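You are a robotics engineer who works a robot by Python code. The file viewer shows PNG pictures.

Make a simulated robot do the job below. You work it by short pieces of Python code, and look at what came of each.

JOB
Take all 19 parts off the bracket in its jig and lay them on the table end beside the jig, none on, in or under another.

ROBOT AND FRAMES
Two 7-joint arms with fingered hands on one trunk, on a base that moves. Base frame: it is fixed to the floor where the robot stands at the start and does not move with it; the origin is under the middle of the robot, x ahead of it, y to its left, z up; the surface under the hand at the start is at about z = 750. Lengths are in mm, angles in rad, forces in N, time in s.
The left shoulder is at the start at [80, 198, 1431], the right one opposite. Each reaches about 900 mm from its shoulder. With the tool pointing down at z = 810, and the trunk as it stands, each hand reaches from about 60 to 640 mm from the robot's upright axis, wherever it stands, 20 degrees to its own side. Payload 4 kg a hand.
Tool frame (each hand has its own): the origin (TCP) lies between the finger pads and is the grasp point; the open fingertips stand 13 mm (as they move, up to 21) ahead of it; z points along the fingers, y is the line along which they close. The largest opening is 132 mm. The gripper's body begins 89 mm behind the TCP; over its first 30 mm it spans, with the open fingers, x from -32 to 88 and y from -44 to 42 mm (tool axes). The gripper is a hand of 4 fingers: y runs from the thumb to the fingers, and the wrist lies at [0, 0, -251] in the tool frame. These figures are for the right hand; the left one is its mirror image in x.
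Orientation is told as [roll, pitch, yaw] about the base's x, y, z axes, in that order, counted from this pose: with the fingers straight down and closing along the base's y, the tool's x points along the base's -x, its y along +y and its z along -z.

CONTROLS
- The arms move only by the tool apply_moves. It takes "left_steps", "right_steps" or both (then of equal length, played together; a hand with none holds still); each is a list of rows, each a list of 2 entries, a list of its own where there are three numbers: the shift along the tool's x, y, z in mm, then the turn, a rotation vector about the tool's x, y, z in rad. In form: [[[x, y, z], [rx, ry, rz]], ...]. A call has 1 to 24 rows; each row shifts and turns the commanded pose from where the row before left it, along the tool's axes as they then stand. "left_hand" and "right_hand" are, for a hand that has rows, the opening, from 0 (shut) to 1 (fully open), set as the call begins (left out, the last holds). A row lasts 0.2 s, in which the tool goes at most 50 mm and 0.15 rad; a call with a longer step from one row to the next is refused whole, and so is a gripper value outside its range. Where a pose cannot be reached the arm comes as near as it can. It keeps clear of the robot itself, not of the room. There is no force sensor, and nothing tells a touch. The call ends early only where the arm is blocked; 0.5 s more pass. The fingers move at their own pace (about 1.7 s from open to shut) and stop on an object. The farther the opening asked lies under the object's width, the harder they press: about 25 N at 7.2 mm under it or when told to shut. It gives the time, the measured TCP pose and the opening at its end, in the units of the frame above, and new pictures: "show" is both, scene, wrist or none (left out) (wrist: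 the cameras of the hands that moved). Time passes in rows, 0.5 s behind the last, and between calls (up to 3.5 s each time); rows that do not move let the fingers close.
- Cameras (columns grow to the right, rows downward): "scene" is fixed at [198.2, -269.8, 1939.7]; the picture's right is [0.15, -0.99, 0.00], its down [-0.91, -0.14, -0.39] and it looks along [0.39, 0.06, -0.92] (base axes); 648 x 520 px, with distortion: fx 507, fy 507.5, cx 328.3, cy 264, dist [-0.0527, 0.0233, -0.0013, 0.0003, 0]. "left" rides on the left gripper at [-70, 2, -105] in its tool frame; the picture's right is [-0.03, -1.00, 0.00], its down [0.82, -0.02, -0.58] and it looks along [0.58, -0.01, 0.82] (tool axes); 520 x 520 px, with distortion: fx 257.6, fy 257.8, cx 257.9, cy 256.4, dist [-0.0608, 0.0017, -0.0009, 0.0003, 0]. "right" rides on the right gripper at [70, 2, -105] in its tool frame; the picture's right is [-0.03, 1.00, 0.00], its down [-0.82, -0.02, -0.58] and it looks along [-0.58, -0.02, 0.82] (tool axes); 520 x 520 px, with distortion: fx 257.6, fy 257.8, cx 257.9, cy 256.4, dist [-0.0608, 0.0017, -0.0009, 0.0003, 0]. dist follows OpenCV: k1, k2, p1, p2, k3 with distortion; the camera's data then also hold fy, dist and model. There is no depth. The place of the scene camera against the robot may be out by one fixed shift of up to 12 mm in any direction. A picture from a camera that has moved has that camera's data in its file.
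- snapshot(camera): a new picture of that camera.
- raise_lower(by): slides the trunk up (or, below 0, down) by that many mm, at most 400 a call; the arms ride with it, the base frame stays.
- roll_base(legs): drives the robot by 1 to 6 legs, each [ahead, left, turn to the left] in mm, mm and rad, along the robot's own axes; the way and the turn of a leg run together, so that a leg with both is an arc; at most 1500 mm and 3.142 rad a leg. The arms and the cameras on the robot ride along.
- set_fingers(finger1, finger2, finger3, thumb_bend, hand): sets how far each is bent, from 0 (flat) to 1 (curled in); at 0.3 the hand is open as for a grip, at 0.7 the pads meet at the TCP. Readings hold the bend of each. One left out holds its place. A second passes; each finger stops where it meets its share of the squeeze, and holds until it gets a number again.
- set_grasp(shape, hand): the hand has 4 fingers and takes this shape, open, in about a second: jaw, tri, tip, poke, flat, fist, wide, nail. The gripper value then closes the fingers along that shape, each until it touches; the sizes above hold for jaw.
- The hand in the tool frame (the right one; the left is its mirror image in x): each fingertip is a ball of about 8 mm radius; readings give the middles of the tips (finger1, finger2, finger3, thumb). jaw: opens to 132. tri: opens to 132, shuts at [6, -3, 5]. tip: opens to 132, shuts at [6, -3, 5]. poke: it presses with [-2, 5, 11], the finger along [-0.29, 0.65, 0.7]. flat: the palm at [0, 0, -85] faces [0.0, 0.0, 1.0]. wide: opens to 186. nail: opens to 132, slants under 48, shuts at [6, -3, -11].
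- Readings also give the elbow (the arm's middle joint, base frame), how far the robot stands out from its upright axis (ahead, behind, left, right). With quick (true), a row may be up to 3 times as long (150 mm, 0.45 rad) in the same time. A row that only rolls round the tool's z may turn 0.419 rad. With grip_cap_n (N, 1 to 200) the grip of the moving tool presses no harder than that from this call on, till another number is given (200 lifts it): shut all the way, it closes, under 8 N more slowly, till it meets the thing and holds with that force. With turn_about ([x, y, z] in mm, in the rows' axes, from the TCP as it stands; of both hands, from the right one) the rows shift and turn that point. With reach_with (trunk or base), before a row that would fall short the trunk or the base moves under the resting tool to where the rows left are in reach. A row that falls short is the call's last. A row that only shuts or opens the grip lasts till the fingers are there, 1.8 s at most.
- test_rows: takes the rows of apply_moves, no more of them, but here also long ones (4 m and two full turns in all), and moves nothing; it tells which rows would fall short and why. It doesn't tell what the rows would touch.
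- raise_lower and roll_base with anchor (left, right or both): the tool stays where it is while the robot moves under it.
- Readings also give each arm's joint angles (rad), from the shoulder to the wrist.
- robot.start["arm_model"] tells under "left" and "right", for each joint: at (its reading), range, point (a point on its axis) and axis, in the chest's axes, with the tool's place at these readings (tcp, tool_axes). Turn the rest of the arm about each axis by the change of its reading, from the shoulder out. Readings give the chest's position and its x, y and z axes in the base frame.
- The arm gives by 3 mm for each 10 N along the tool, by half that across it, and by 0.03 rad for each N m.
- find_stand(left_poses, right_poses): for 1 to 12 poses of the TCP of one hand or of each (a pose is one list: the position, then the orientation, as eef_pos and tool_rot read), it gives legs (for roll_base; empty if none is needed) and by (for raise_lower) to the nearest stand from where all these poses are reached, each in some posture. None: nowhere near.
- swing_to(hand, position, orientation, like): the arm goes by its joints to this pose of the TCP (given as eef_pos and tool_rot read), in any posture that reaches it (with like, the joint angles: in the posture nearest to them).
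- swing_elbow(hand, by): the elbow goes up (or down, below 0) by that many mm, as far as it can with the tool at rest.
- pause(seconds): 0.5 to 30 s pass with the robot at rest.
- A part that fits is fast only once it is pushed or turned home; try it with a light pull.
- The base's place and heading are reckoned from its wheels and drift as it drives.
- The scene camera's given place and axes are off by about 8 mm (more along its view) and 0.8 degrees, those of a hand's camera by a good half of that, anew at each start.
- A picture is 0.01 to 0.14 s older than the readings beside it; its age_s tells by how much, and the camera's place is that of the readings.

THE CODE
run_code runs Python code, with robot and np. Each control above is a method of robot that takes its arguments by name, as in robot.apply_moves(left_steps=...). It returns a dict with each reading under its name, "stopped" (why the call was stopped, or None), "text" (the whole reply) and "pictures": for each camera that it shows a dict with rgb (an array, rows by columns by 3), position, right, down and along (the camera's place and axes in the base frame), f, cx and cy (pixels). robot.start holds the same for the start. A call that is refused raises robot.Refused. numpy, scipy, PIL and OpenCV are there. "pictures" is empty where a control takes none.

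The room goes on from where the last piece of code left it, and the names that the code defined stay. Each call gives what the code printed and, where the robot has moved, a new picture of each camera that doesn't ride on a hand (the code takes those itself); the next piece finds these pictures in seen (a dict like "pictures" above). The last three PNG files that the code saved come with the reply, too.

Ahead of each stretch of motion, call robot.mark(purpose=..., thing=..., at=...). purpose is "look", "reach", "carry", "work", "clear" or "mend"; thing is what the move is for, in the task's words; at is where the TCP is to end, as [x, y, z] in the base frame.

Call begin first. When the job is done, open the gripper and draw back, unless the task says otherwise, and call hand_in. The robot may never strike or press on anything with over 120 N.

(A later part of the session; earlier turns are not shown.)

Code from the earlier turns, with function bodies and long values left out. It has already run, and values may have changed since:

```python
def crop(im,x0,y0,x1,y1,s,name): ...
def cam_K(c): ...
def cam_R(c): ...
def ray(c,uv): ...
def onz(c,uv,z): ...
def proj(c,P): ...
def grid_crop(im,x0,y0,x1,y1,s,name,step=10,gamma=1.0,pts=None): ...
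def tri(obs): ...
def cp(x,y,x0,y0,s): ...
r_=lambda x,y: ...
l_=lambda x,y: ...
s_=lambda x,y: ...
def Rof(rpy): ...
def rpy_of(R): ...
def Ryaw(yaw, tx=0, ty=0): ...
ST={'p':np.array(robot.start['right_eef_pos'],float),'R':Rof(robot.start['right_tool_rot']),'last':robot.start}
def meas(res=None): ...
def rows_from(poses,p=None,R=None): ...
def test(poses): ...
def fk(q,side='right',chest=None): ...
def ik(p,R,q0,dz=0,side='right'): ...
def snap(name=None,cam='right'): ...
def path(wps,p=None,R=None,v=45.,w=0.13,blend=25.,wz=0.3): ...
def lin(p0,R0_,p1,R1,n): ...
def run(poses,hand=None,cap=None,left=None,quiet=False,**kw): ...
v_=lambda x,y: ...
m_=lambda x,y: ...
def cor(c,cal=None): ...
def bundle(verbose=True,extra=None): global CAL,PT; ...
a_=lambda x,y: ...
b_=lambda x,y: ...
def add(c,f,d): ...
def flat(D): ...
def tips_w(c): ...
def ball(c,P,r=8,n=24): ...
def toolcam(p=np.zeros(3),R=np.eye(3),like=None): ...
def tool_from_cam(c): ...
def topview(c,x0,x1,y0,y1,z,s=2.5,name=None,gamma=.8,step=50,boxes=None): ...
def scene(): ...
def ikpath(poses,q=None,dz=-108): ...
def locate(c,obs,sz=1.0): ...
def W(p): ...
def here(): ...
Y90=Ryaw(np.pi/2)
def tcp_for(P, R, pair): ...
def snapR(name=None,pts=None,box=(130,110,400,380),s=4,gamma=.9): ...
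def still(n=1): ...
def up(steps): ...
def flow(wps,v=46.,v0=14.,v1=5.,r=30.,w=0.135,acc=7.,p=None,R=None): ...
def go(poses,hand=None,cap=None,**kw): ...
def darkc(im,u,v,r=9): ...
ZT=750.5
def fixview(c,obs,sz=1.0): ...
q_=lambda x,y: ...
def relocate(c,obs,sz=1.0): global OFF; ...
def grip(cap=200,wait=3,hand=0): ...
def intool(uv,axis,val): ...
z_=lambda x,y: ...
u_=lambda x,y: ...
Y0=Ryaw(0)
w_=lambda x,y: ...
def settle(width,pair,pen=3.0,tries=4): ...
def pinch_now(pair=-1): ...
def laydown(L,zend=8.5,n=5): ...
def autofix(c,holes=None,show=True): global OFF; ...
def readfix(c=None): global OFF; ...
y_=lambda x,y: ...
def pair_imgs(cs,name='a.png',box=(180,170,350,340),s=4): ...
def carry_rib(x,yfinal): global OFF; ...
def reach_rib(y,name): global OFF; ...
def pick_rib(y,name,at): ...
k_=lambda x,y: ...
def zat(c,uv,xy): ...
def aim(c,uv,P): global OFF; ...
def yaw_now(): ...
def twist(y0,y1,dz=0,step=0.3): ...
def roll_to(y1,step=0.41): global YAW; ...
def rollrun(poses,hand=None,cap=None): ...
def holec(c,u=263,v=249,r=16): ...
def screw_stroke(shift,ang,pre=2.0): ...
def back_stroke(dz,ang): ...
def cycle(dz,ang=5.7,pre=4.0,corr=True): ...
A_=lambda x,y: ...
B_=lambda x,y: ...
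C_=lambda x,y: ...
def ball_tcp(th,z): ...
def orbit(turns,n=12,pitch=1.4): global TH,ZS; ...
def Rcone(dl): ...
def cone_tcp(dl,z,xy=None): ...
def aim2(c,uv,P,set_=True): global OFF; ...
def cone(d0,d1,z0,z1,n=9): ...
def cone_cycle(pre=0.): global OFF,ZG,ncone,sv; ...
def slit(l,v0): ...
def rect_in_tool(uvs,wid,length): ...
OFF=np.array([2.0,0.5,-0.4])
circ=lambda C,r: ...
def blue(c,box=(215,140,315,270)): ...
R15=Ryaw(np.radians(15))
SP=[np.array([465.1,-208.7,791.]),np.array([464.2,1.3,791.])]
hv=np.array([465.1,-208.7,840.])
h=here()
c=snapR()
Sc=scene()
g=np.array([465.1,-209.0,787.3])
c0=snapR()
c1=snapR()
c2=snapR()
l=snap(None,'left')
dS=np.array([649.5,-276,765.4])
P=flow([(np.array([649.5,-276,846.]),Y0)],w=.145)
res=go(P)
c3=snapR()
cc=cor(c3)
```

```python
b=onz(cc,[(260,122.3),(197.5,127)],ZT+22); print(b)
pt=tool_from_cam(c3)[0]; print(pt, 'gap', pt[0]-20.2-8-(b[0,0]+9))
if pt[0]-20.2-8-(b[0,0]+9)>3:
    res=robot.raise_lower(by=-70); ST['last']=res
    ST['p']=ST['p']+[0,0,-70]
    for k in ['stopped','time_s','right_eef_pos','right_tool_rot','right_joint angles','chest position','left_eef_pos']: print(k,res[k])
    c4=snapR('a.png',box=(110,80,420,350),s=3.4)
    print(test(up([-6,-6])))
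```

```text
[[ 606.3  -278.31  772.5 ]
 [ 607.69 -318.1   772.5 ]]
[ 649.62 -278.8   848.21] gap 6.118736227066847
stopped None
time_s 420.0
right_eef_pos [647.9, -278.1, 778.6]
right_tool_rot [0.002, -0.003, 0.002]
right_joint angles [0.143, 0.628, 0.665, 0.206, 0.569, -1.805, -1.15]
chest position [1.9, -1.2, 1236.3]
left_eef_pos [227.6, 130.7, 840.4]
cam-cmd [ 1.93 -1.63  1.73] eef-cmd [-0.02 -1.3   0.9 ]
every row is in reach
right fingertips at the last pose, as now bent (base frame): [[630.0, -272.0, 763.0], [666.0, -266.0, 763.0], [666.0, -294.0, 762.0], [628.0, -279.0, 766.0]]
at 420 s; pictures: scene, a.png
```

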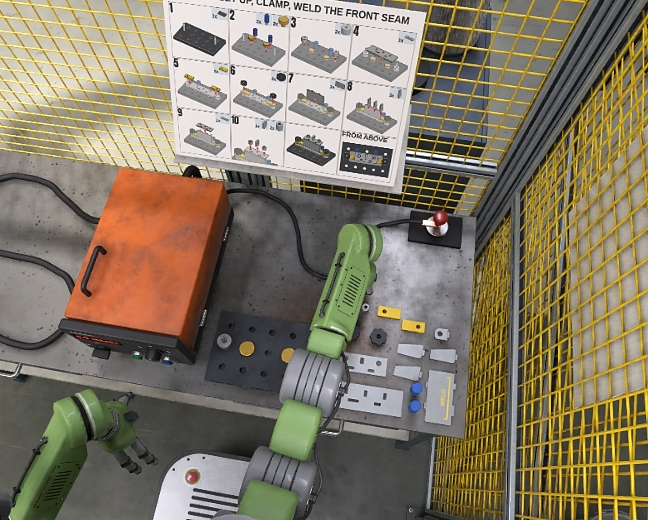

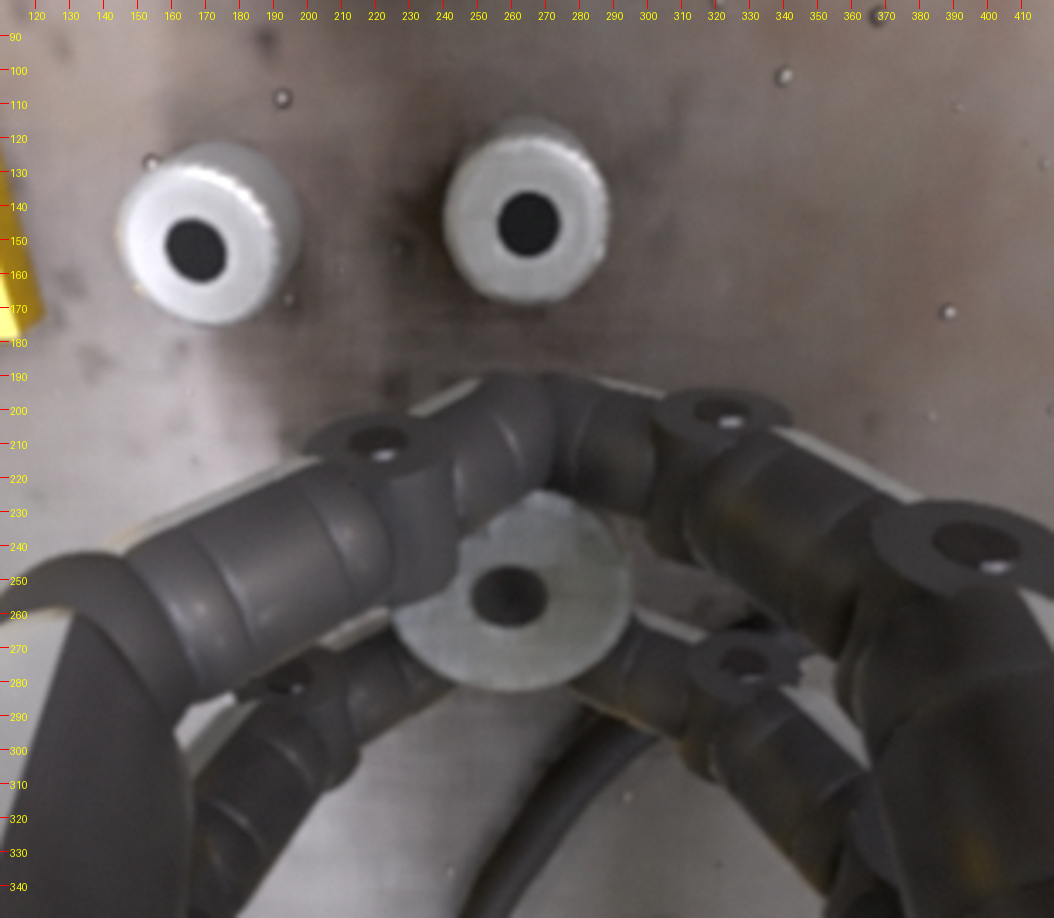

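```python
dz=meas()[0][2]-765.2
P=flow([(here()+[1.5,1.0,-dz],Y0)],v=7,v0=6,v1=2.5,acc=2)
print(len(P))
res=go(P); print(res['right_fingertips'])
c5=snapR()
robot.mark(purpose='clear',thing='right spacer',at=[650,-276,800])
if meas()[0][2]<768:
    res=run(still(1),hand=0.29); print(res['right_fingertips'])
c6=snapR()
pair_imgs([c5,c6],'a.png',box=(170,120,370,330),s=3.3)
for sp in [(650,-334,765),(650,-392,777),(629,-450,777),(634,-450,777)]:
    print(sp,test([(W([sp[0],sp[1],810]),Y0),(W(sp),Y0)]).split('\n')[0])
```

```text
3
t 421.1 p [ 649.9 -276.1  766. ] err [ 0.48 -0.3   1.7 ] erot [ 2. -3.  0.] w 8.1 stop None
[[18.7, 5.6, 4.2], [-19.4, 12.1, 3.6], [-18.0, -15.7, 4.3], [20.2, -2.5, 0.5]]
cam-cmd [ 4.07 -2.45  1.69] eef-cmd [ 0.48 -0.3   1.7 ]
t 422.3 p [ 649.6 -276.1  765.6] err [ 0.18 -0.3   1.3 ] erot [ 2. -1.  2.] w 39.3 stop None
[[18.3, 27.8, 4.8], [-17.5, 28.4, 4.7], [-18.3, -27.3, 4.9], [17.2, -28.3, 5.5]]
cam-cmd [ 3.8  -2.42  1.34] eef-cmd [ 0.18 -0.3   1.3 ]
(650, -334, 765) every row is in reach
(650, -392, 777) every row is in reach
(629, -450, 777) every row is in reach
(634, -450, 777) every row is in reach
at 422 s; pictures: scene, a.png
```

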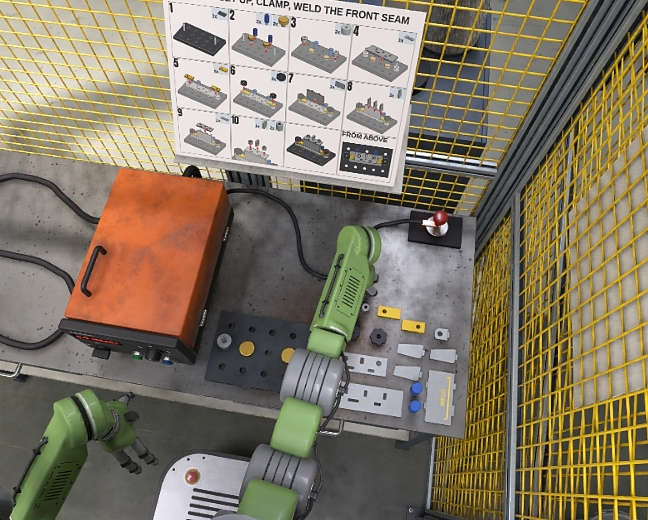

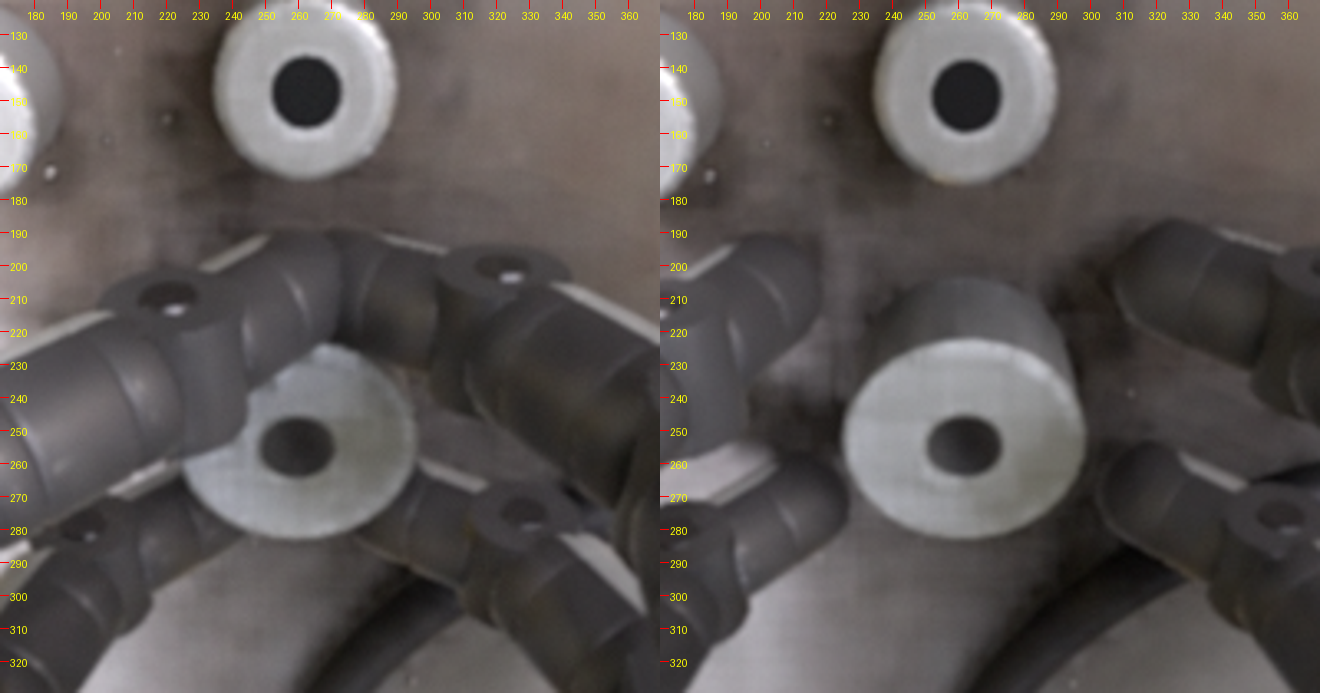

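```python
readfix(); OFF[2]=0.0
hv=np.array([464.2,1.0,840.])
h=here()
P=flow([(h+[0,0,42],Y0),(np.array([560,-160,842.]),Ryaw(np.radians(45))),(np.array([470,-35,848.]),Ryaw(np.radians(88))),(hv,Y90)],r=22,v0=12,w=.145)
print(len(P),test(P))
robot.mark(purpose='reach',thing='left spacer',at=[464,1.3,787])
res=go(P)
print(res['right_joint angles'],res['chest position'])
c=snapR(); cc=autofix(c)
grid_crop(c['rgb'],130,100,400,370,4,'a.png',gamma=.8,pts=proj(cc if cc else cor(c),np.r_[circ(SP[1],17),circ([457.5,-53.6,783],18)]))
l=snap(None,'left'); grid_crop(l['rgb'],230,340,430,520,5,'l.png',gamma=.7)
```

```text
16 every row is in reach
right fingertips at the last pose, as now bent (base frame): [[435.0, -18.0, 836.0], [435.0, 18.0, 836.0], [490.0, 18.0, 836.0], [491.0, -18.0, 836.0]]
t 425.9 p [462.6   1.4 841.3] err [0.58 0.6  1.3 ] erot [-6. -4. -5.] w 39.0 stop None
[-0.483, -0.243, 1.4, 0.719, 0.901, -2.395, -1.749] [1.5, -0.8, 1233.6]
cam-cmd [1.08 1.64 2.41] eef-cmd [0.58 0.6  1.3 ]
holes 6 OFF [1.57 2.7  1.51] true-eef [1.   2.1  0.21] d [ 0.49  1.05 -0.9 ]
at 426 s; pictures: scene, a.png, l.png
```

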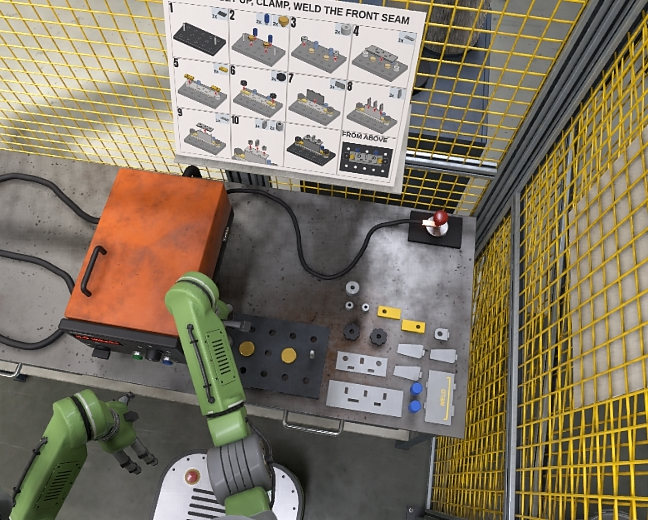

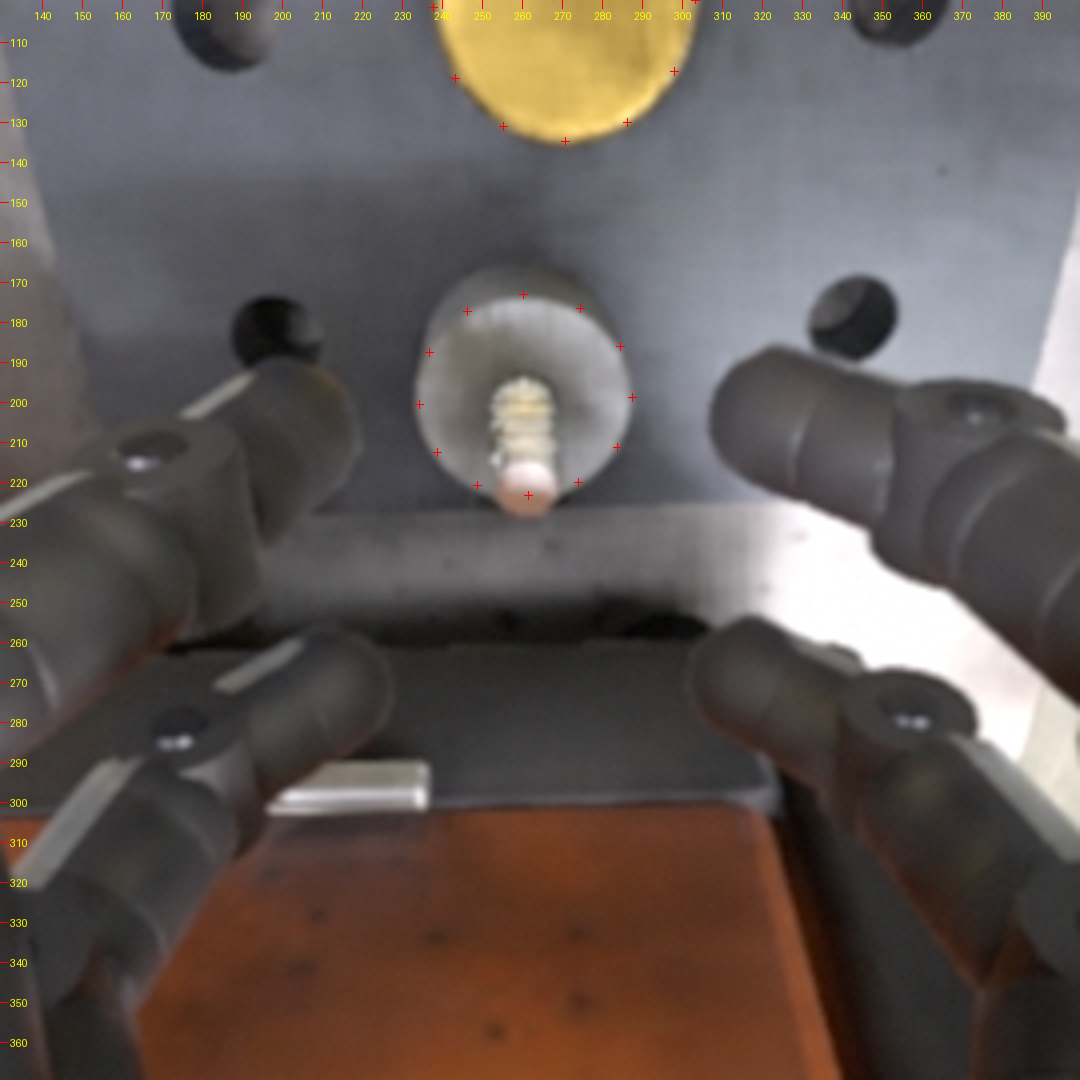

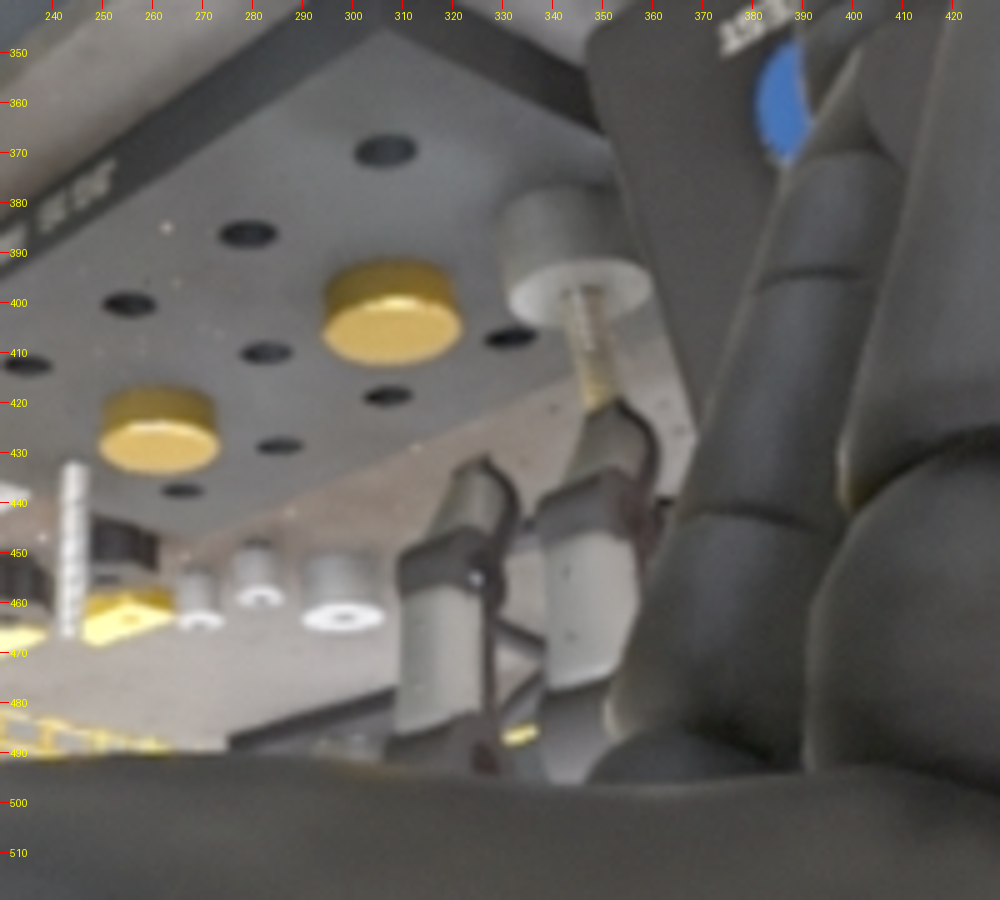

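```python
OFF[2]=0.0; OFF[1]=2.0
g=np.array([464.4,1.3,787.0])
res=go(flow([(g,Y90)],v=22,v0=12,v1=4))
c0=snapR()
res=run(still(3),hand=0,cap=200); print(res['right_fingertips']); print(settle(19,1,pen=3))
zg=meas()[0][2]
c1=snapR()
robot.mark(purpose='carry',thing='left spacer',at=[653,-334,766])
res=go(up([2,3,5,7,9,10,10,9,6])); print(res['right_fingertips'])
c2=snapR()
pair_imgs([c0,c1,c2],'a.png',box=(190,160,340,310),s=3.3)
Sc=scene(); topview(Sc,560,760,-520,-180,ZT+20,s=3.5,name='top.png',step=25)
```

```text
t 427.1 p [463.1  -1.6 786.4] err [ 0.27 -0.9  -0.6 ] erot [-4. -4. -5.] w 38.9 stop None
cam-cmd [ 1.28 -0.81  0.71] eef-cmd [ 0.27 -0.9  -0.6 ]
t 429.0 p [462.7  -2.2 787.2] err [-0.13 -1.5   0.2 ] erot [-4. -4. -5.] w 8.7 stop None
[[18.4, 6.1, 1.7], [-17.7, 13.6, 4.0], [-17.9, -14.6, 4.8], [20.1, -0.8, 1.1]]
True
cam-cmd [ 1.41 -0.78  0.24] eef-cmd [-0.13 -1.5   0.2 ]
t 431.2 p [464.5  -0.3 847.3] err [ 1.67  0.4  -0.7 ] erot [-1. -2. -5.] w 8.0 stop None
[[18.4, 6.1, 1.7], [-17.7, 13.6, 4.0], [-17.2, -15.3, 3.8], [20.1, -0.8, 1.1]]
cam-cmd [ 2.8   0.4  -0.69] eef-cmd [ 1.67  0.4  -0.7 ]
at 431 s; pictures: scene, a.png, top.png
```

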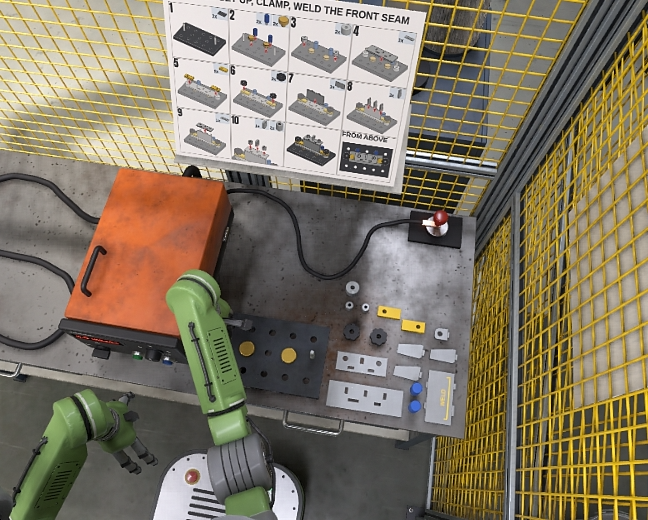

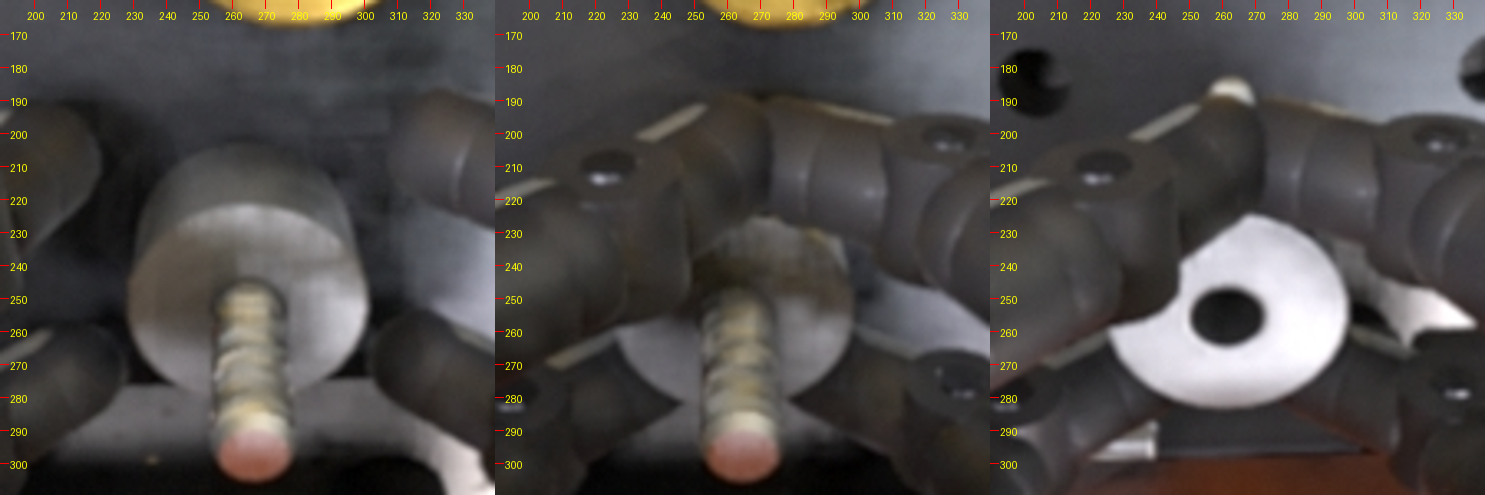

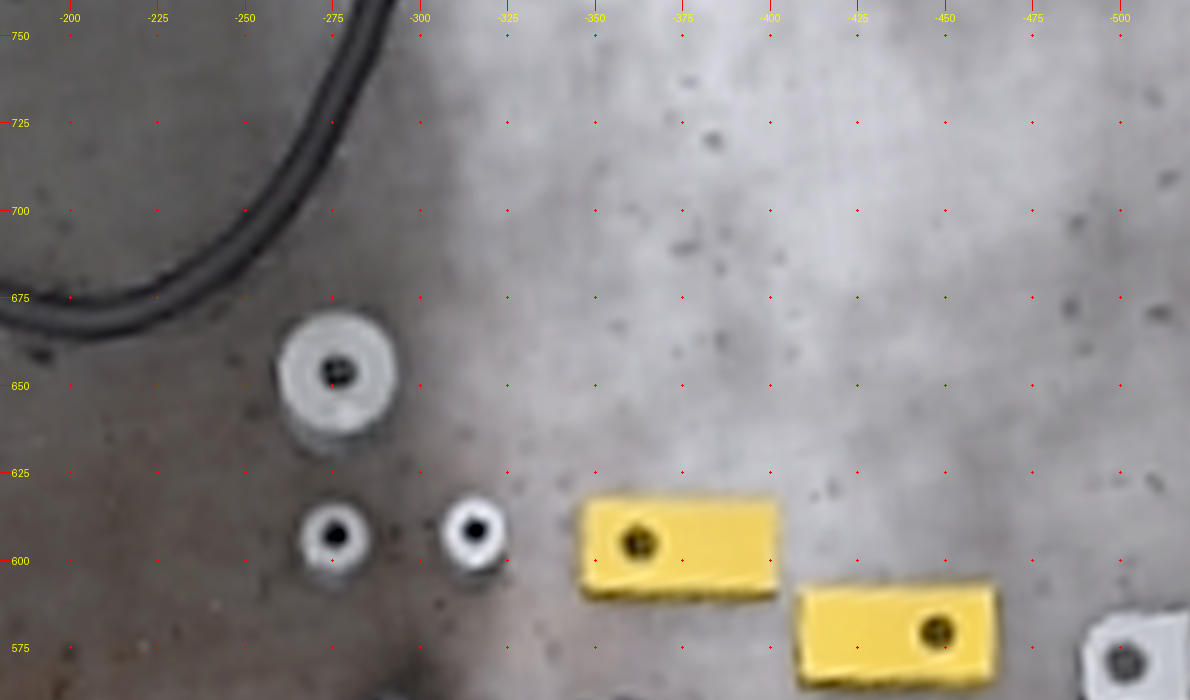

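```python
readfix()
dS=np.array([654.5,-336,765.4])
P=flow([(np.array([482,-45,848.]),Ryaw(np.radians(84))),(dS+[-8,10,50],Ryaw(np.radians(3))),(dS+[0,0,22],Y0),(dS+[0,0,7],Y0)],r=28,w=.145,v1=4)
print(len(P),test(P))
for p_,R_ in P[-6:]: print(np.round(p_+OFF),round(np.degrees(np.arctan2(-R_[1,0],-R_[0,0]))))
robot.mark(purpose='carry',thing='left spacer',at=[float(x) for x in dS])
res=go(P)
print(res['right_joint angles'],res['chest position'],res['right_fingertips'])
c3=snapR('a.png',box=(110,80,420,350),s=3.4)
```

```text
15 every row is in reach
right fingertips at the last pose, as now bent (base frame): [[633.0, -332.0, 772.0], [669.0, -325.0, 771.0], [669.0, -354.0, 771.0], [631.0, -339.0, 774.0]]
[ 616. -275.  821.] 18
[ 633. -303.  818.] 10
[ 646. -325.  810.] 3
[ 653. -334.  793.] 1
[ 654. -336.  779.] 0
[ 654. -336.  772.] 0
t 435.2 p [ 650.  -339.3  774.8] err [-0.83 -2.4   1.3 ] erot [ 2. -3.  2.] w 8.1 stop None
[0.243, 0.742, 0.494, 0.26, 0.564, -1.799, -1.251] [2.7, -0.3, 1231.3] [[18.4, 6.1, 1.7], [-17.5, 12.4, 4.3], [-17.2, -15.3, 3.8], [20.1, -0.8, 1.1]]
cam-cmd [ 2.23 -2.38 -0.27] eef-cmd [-0.83 -2.4   1.3 ]
at 435 s; pictures: scene, a.png
```

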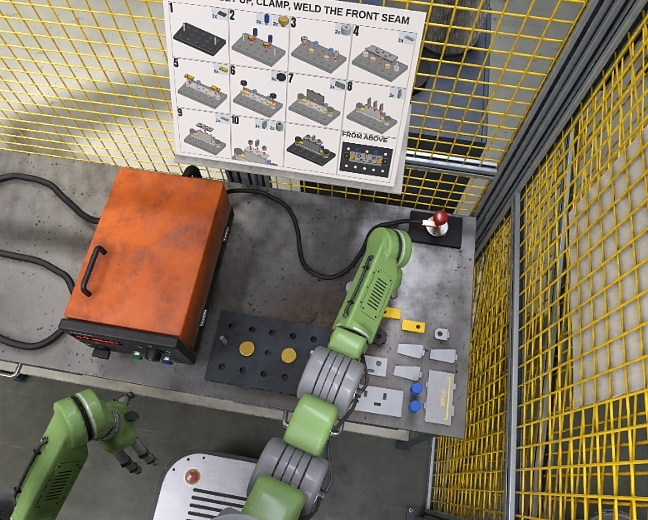

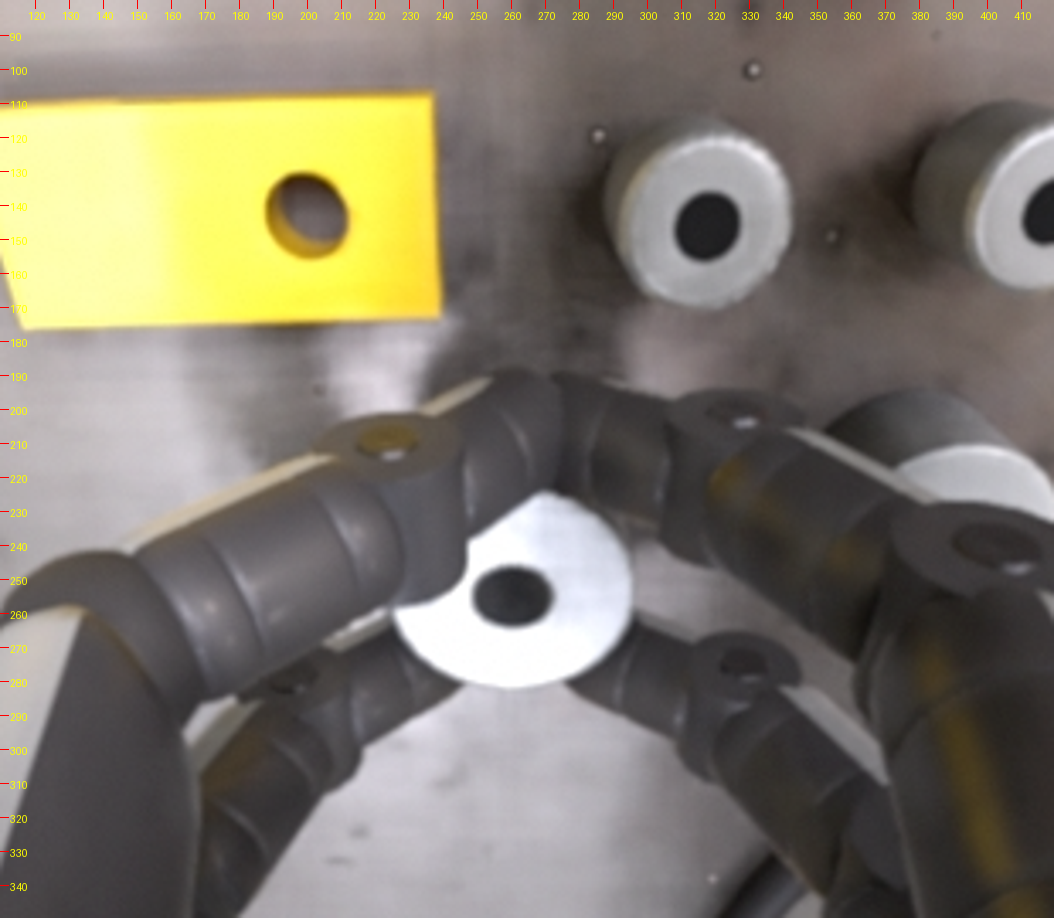

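```python
dz=meas()[0][2]-765.3
P=flow([(here()+[1.5,2.0,-dz],Y0)],v=6,v0=5,v1=2,acc=2)
print(len(P))
res=go(P); print(res['right_fingertips'])
c5=snapR()
robot.mark(purpose='clear',thing='left spacer',at=[654,-336,805])
if meas()[0][2]<768:
    res=run(still(1),hand=0.30); print(res['right_fingertips'])
c6=snapR()
pair_imgs([c5,c6],'a.png',box=(170,120,400,330),s=3.)
for sp in [(651,-396,777),(654,-396,777),(630,-454,777)]:
    print(sp,test([(W([sp[0],sp[1],810]),Y0),(W(sp),Y0)]).split('\n')[0])
```

```text
3
t 436.1 p [ 651.3 -335.7  766.5] err [-1.03 -0.8   2.5 ] erot [ 2. -5.  2.] w 8.1 stop None
[[18.4, 6.1, 1.7], [-17.5, 12.4, 4.3], [-17.2, -15.3, 3.8], [20.1, -0.8, 1.1]]
cam-cmd [ 2.25 -0.79  3.45] eef-cmd [-1.03 -0.8   2.5 ]
t 437.3 p [ 652.5 -334.2  764.6] err [0.17 0.7  0.6 ] erot [ 2. -3.  2.] w 40.8 stop None
[[18.3, 28.0, 5.8], [-18.3, 27.7, 5.3], [-18.2, -27.5, 5.8], [17.9, -27.9, 4.8]]
cam-cmd [ 1.6  -0.07  0.11] eef-cmd [0.17 0.7  0.6 ]
(651, -396, 777) every row is in reach
(654, -396, 777) every row is in reach
(630, -454, 777) every row is in reach
at 437 s; pictures: scene, a.png
```

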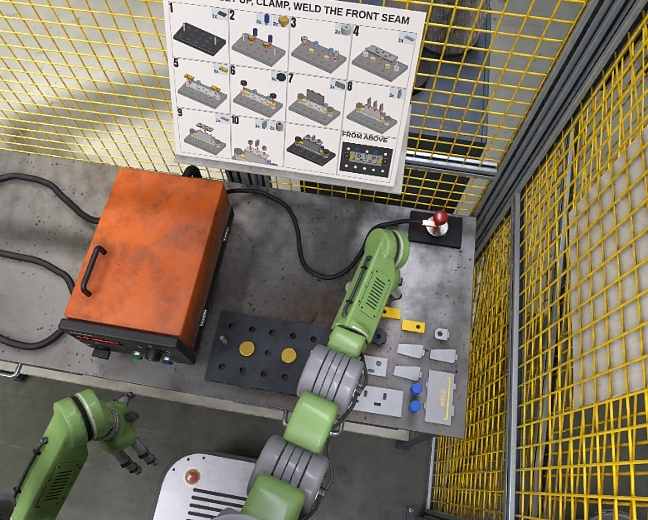

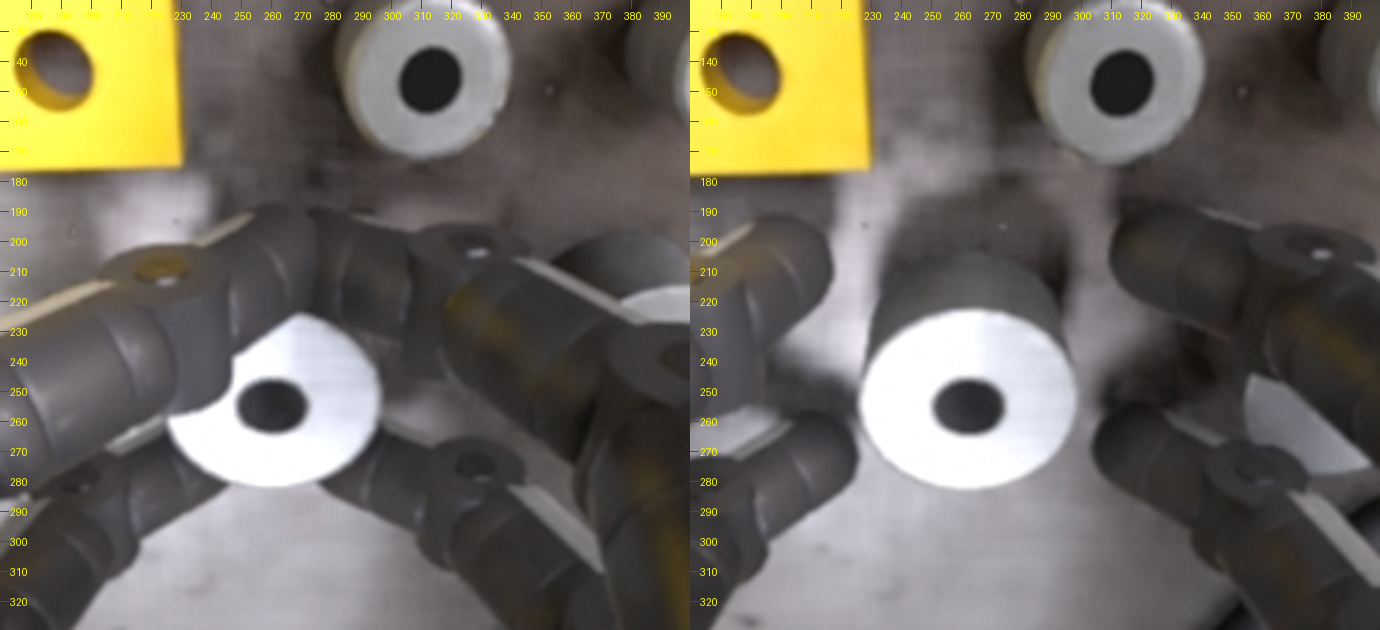

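```python
readfix(); OFF[2]=0.0
PAD=[np.array([457.6,-153.7,783.]),np.array([457.5,-53.6,783.])]
hv=np.array([457.6,-153.7,808.])
h=here()
P=flow([(h+[0,0,44],Y0),(np.array([545,-200,835.]),Ryaw(np.radians(58))),(np.array([472,-155,826.]),Ryaw(np.radians(88))),(hv,Y90)],r=22,v0=12,w=.145)
print(len(P),test(P))
for p_,R_ in P[-7:]: print(np.round(p_+OFF),round(np.degrees(np.arctan2(-R_[1,0],-R_[0,0]))))
robot.mark(purpose='reach',thing='right brass rest pad',at=[457.6,-153.7,784])
res=go(P)
print(res['right_joint angles'],res['chest position'])
c=snapR(); cc=autofix(c)
grid_crop(c['rgb'],130,100,400,370,4,'a.png',gamma=.8,pts=proj(cc if cc else cor(c),np.r_[circ(PAD[0],18),circ(PAD[1],18)]))
```

```text
15 every row is in reach
right fingertips at the last pose, as now bent (base frame): [[428.0, -173.0, 804.0], [428.0, -137.0, 804.0], [484.0, -137.0, 804.0], [484.0, -173.0, 804.0]]
[ 547. -204.  833.] 57
[ 529. -190.  833.] 65
[ 510. -178.  831.] 72
[ 490. -166.  828.] 80
[ 473. -157.  823.] 87
[ 462. -154.  814.] 89
[ 458. -154.  808.] 90
t 441.1 p [ 456.1 -155.7  808.3] err [ 0.67 -0.8   0.3 ] erot [ 2. -3.  0.] w 40.4 stop None
[-0.11, -0.494, 1.391, 0.974, 0.895, -2.377, -2.138] [0.9, 0.1, 1229.9]
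cam-cmd [ 2.86 -0.49  0.75] eef-cmd [ 0.67 -0.8   0.3 ]
holes 6 OFF [ 1.83  0.89 -0.4 ] true-eef [ 1.15  1.69 -0.7 ] d [-1.04  1.38 -1.15]
at 441 s; pictures: scene, a.png
```

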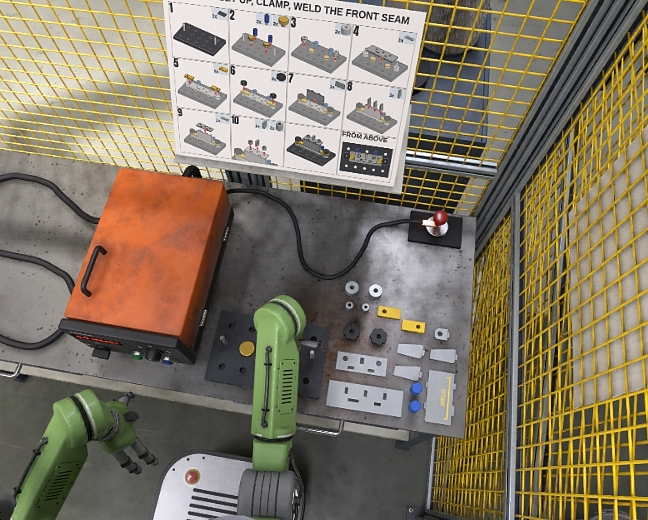

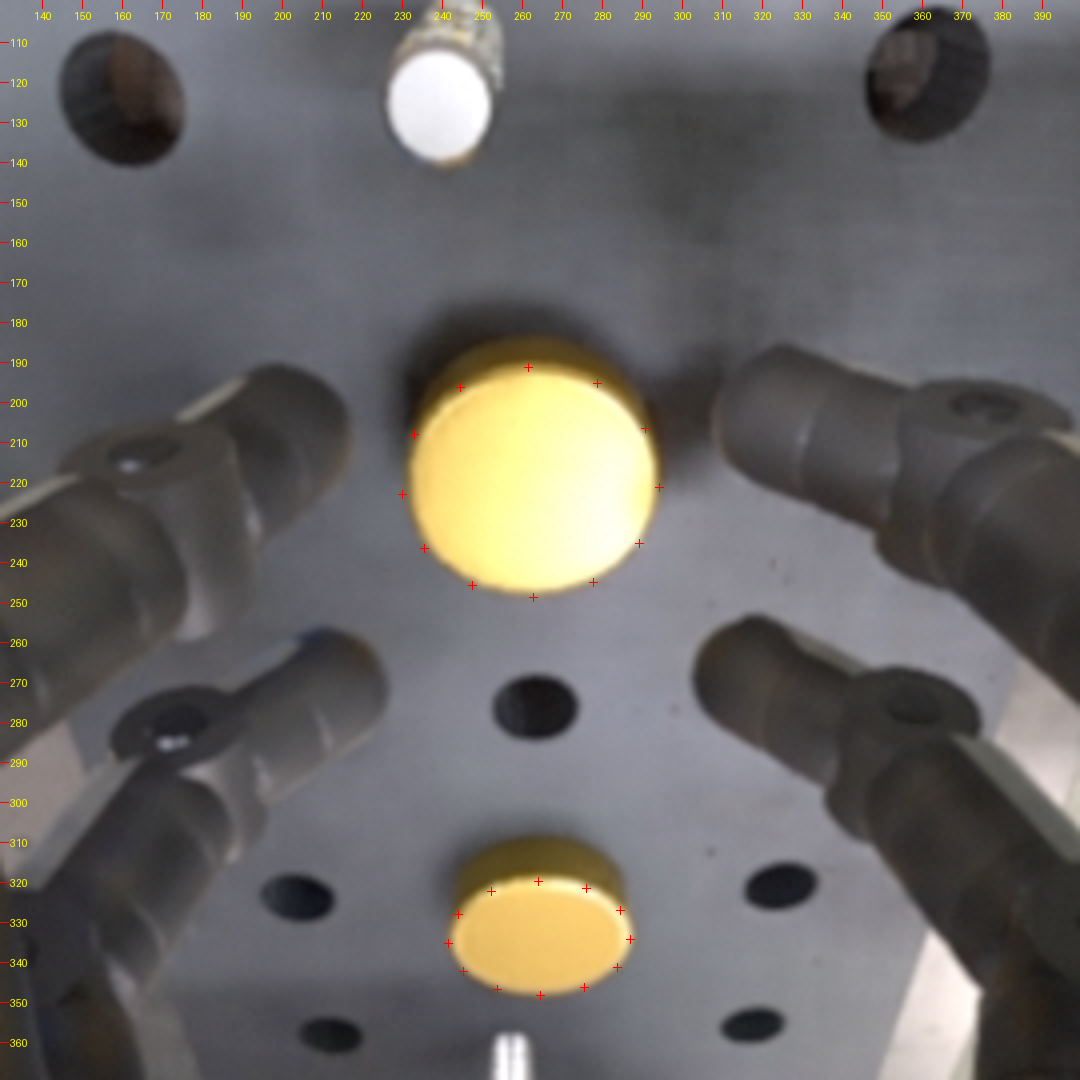

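```python
g=np.array([457.6,-153.9,784.0])
res=go(flow([(g,Y90)],v=14,v0=9,v1=3))
c0=snapR()
ez=meas()[0][2]-784.6; print(ez)
P=still(2) if ez<0.6 else up([-ez,0])
res=run(P,hand=0,cap=12); print(res['right_fingertips'])
c1=snapR()
pair_imgs([c0,c1],'a.png',box=(190,160,340,310),s=4)
```

```text
t 442.2 p [ 456.8 -156.4  785.1] err [ 1.03 -1.61  0.7 ] erot [ 2. -3.  0.] w 40.4 stop None
cam-cmd [ 1.86 -1.86 -0.29] eef-cmd [ 1.03 -1.61  0.7 ]
0.5
t 443.9 p [ 455.  -155.7  784.1] err [-0.77 -0.91 -0.3 ] erot [ 3. -3.  0.] w 14.7 stop None
[[17.9, 11.3, 4.2], [-17.9, 16.1, 4.9], [-17.4, -15.6, 5.3], [18.5, -9.7, 2.6]]
cam-cmd [ 1.82 -1.79 -0.74] eef-cmd [-0.77 -0.91 -0.3 ]
at 444 s; pictures: scene, a.png
```

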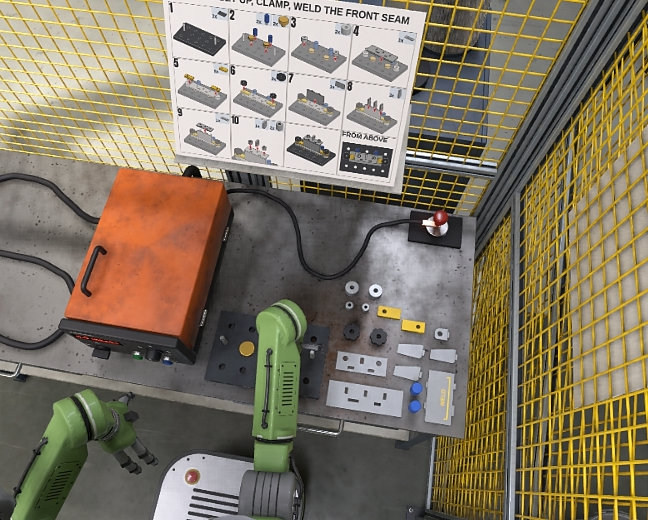

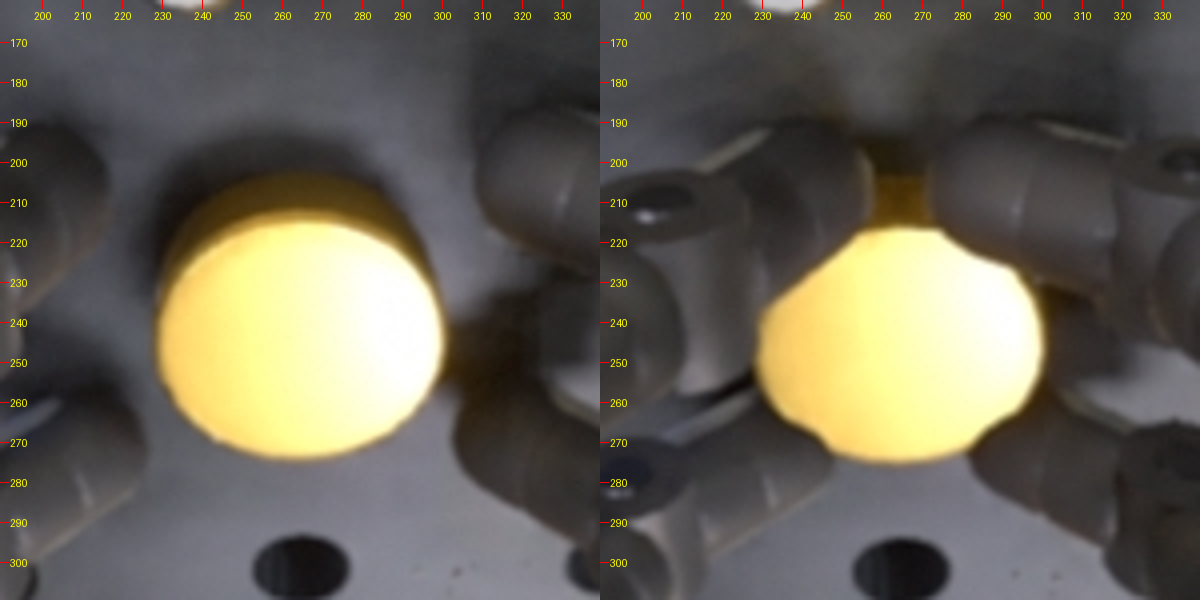

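```python
robot.mark(purpose='carry',thing='right brass rest pad',at=[629,-454,778])
zg=meas()[0][2]
res=go(up([1,2,3,4,6,8,8])); print(res['right_fingertips'])
c2=snapR()
pair_imgs([c1,c2],'a.png',box=(190,160,340,310),s=4)
l=snap(None,'left'); l['kind']='L'; grid_crop(l['rgb'],230,405,300,465,14,'l.png',gamma=.7,step=5)
```

```text
t 445.8 p [ 456.2 -155.6  817.4] err [ 0.43 -0.81  1.  ] erot [ 2. -3.  0.] w 13.9 stop None
[[17.9, 11.3, 4.2], [-17.9, 16.1, 4.9], [-17.4, -15.6, 5.3], [18.8, -9.9, 4.1]]
cam-cmd [ 2.07 -1.59  0.39] eef-cmd [ 0.43 -0.81  1.  ]
at 446 s; pictures: scene, a.png, l.png
```

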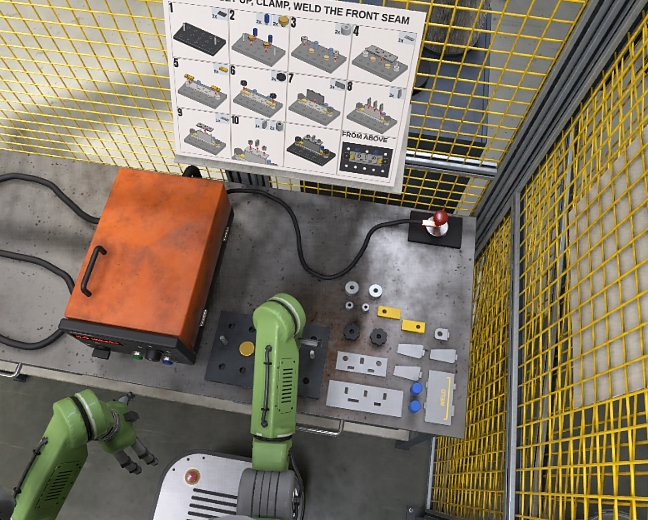

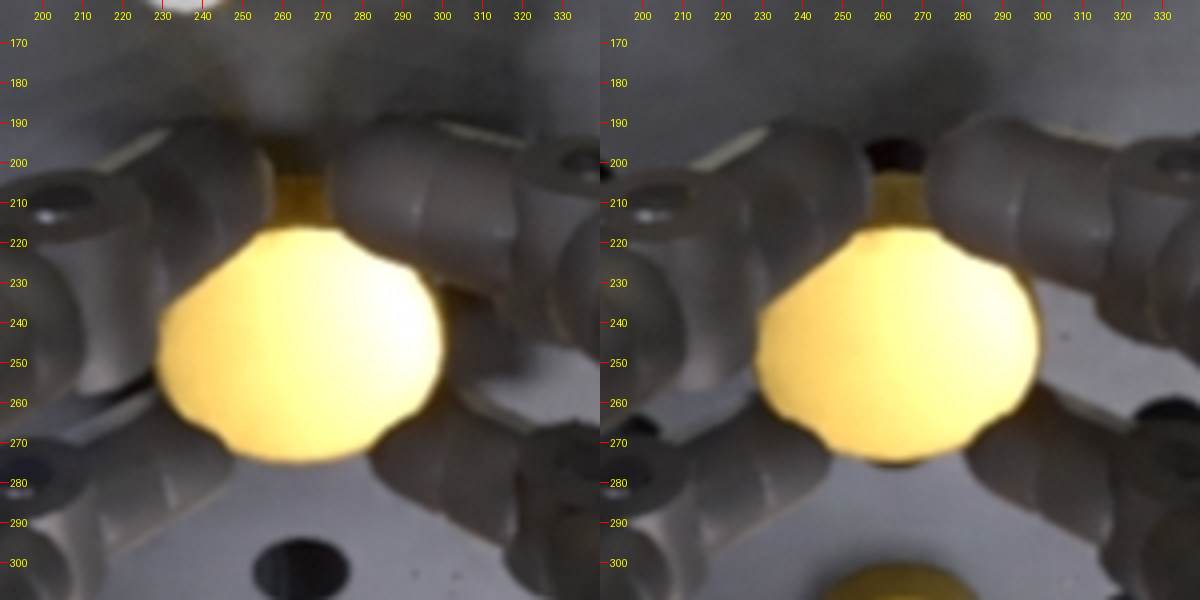

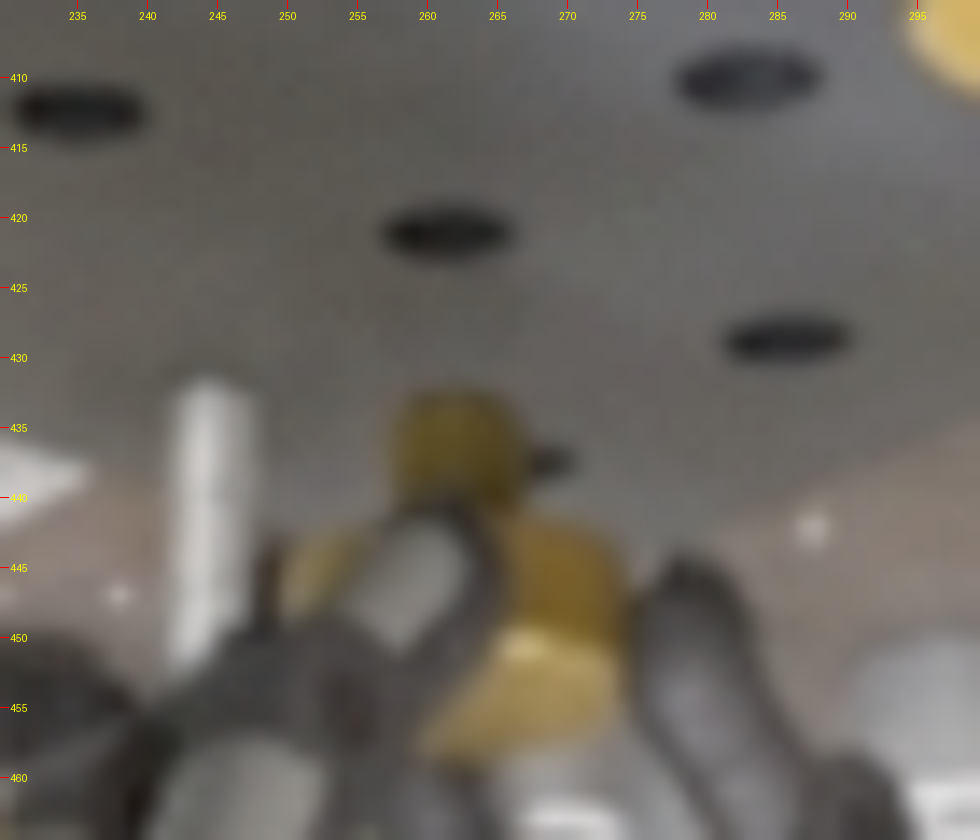

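```python
L=cor(l); ax=PAD[0][:2]; u=np.array(L['position'][:2])-ax; u/=np.linalg.norm(u)
z0=zat(L,(261.4,421.1),ax); zb=zat(L,(261.9,432.1),ax+u*7.8)-z0+770.8
print(z0,zb,'below eef',meas()[0][2]-zb,'spigot',770.8+meas()[0][2]-zg-zb)
readfix(); OFF[2]=0.8
R10=Ryaw(np.radians(10))
dS=np.array([625,-463,ZT+meas()[0][2]-zb]); print(dS)
P=flow([(np.array([515,-168,826.]),Ryaw(np.radians(80))),(dS+[-8,16,36],Ryaw(np.radians(13))),(dS+[0,0,18],R10),(dS+[0,0,6],R10)],r=30,w=.145,v1=4,v0=10)
print(len(P),test(P))
for p_,R_ in P: print(np.round(p_+OFF),round(np.degrees(np.arctan2(-R_[1,0],-R_[0,0]))))
```

```text
768.99595340222 789.3399367169898 below eef 28.06006328301021 spigot 14.760063283010027
[ 625.   -463.    778.56]
14 every row is in reach
right fingertips at the last pose, as now bent (base frame): [[603.0, -456.0, 781.0], [637.0, -445.0, 780.0], [643.0, -476.0, 780.0], [605.0, -477.0, 781.0]]
[ 473. -158.  819.] 87
[ 496. -165.  823.] 83
[ 520. -185.  825.] 76
[ 533. -218.  824.] 68
[ 546. -252.  823.] 60
[ 558. -285.  821.] 52
[ 570. -319.  820.] 44
[ 582. -352.  818.] 36
[ 595. -386.  817.] 28
[ 606. -417.  816.] 20
[ 615. -442.  813.] 15
[ 622. -457.  803.] 11
[ 625. -463.  791.] 10
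[ 625. -463.  785.] 10
at 446 s; pictures: scene
```

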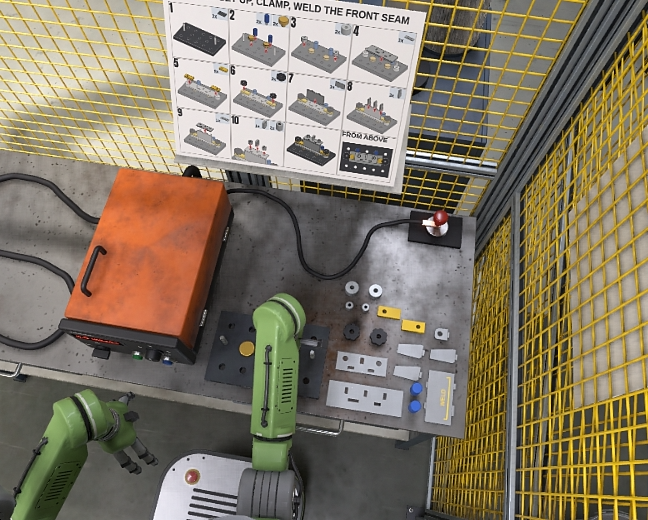

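```python
robot.mark(purpose='carry',thing='right brass rest pad',at=[float(x) for x in dS])
res=go(P)
print(res['right_joint angles'],res['chest position'],res['right_fingertips'])
c3=snapR('a.png',box=(110,80,420,350),s=3.4)
print(test(up([-3,-3,-2])))
```

```text
t 449.8 p [ 621.4 -463.8  784.9] err [-1.17 -1.11  1.14] erot [-1. -0.  0.] w 13.9 stop None
[0.457, 0.887, 0.346, 0.248, 0.552, -1.778, -1.651] [1.9, -1.2, 1229.8] [[17.7, 9.9, 3.0], [-17.9, 16.1, 4.9], [-17.4, -15.6, 5.3], [18.8, -9.6, 2.5]]
cam-cmd [ 0.71 -2.54 -0.08] eef-cmd [-1.17 -1.11  1.14]
every row is in reach
right fingertips at the last pose, as now bent (base frame): [[603.0, -457.0, 774.0], [637.0, -445.0, 772.0], [643.0, -476.0, 772.0], [605.0, -477.0, 774.0]]
at 450 s; pictures: scene, a.png
```

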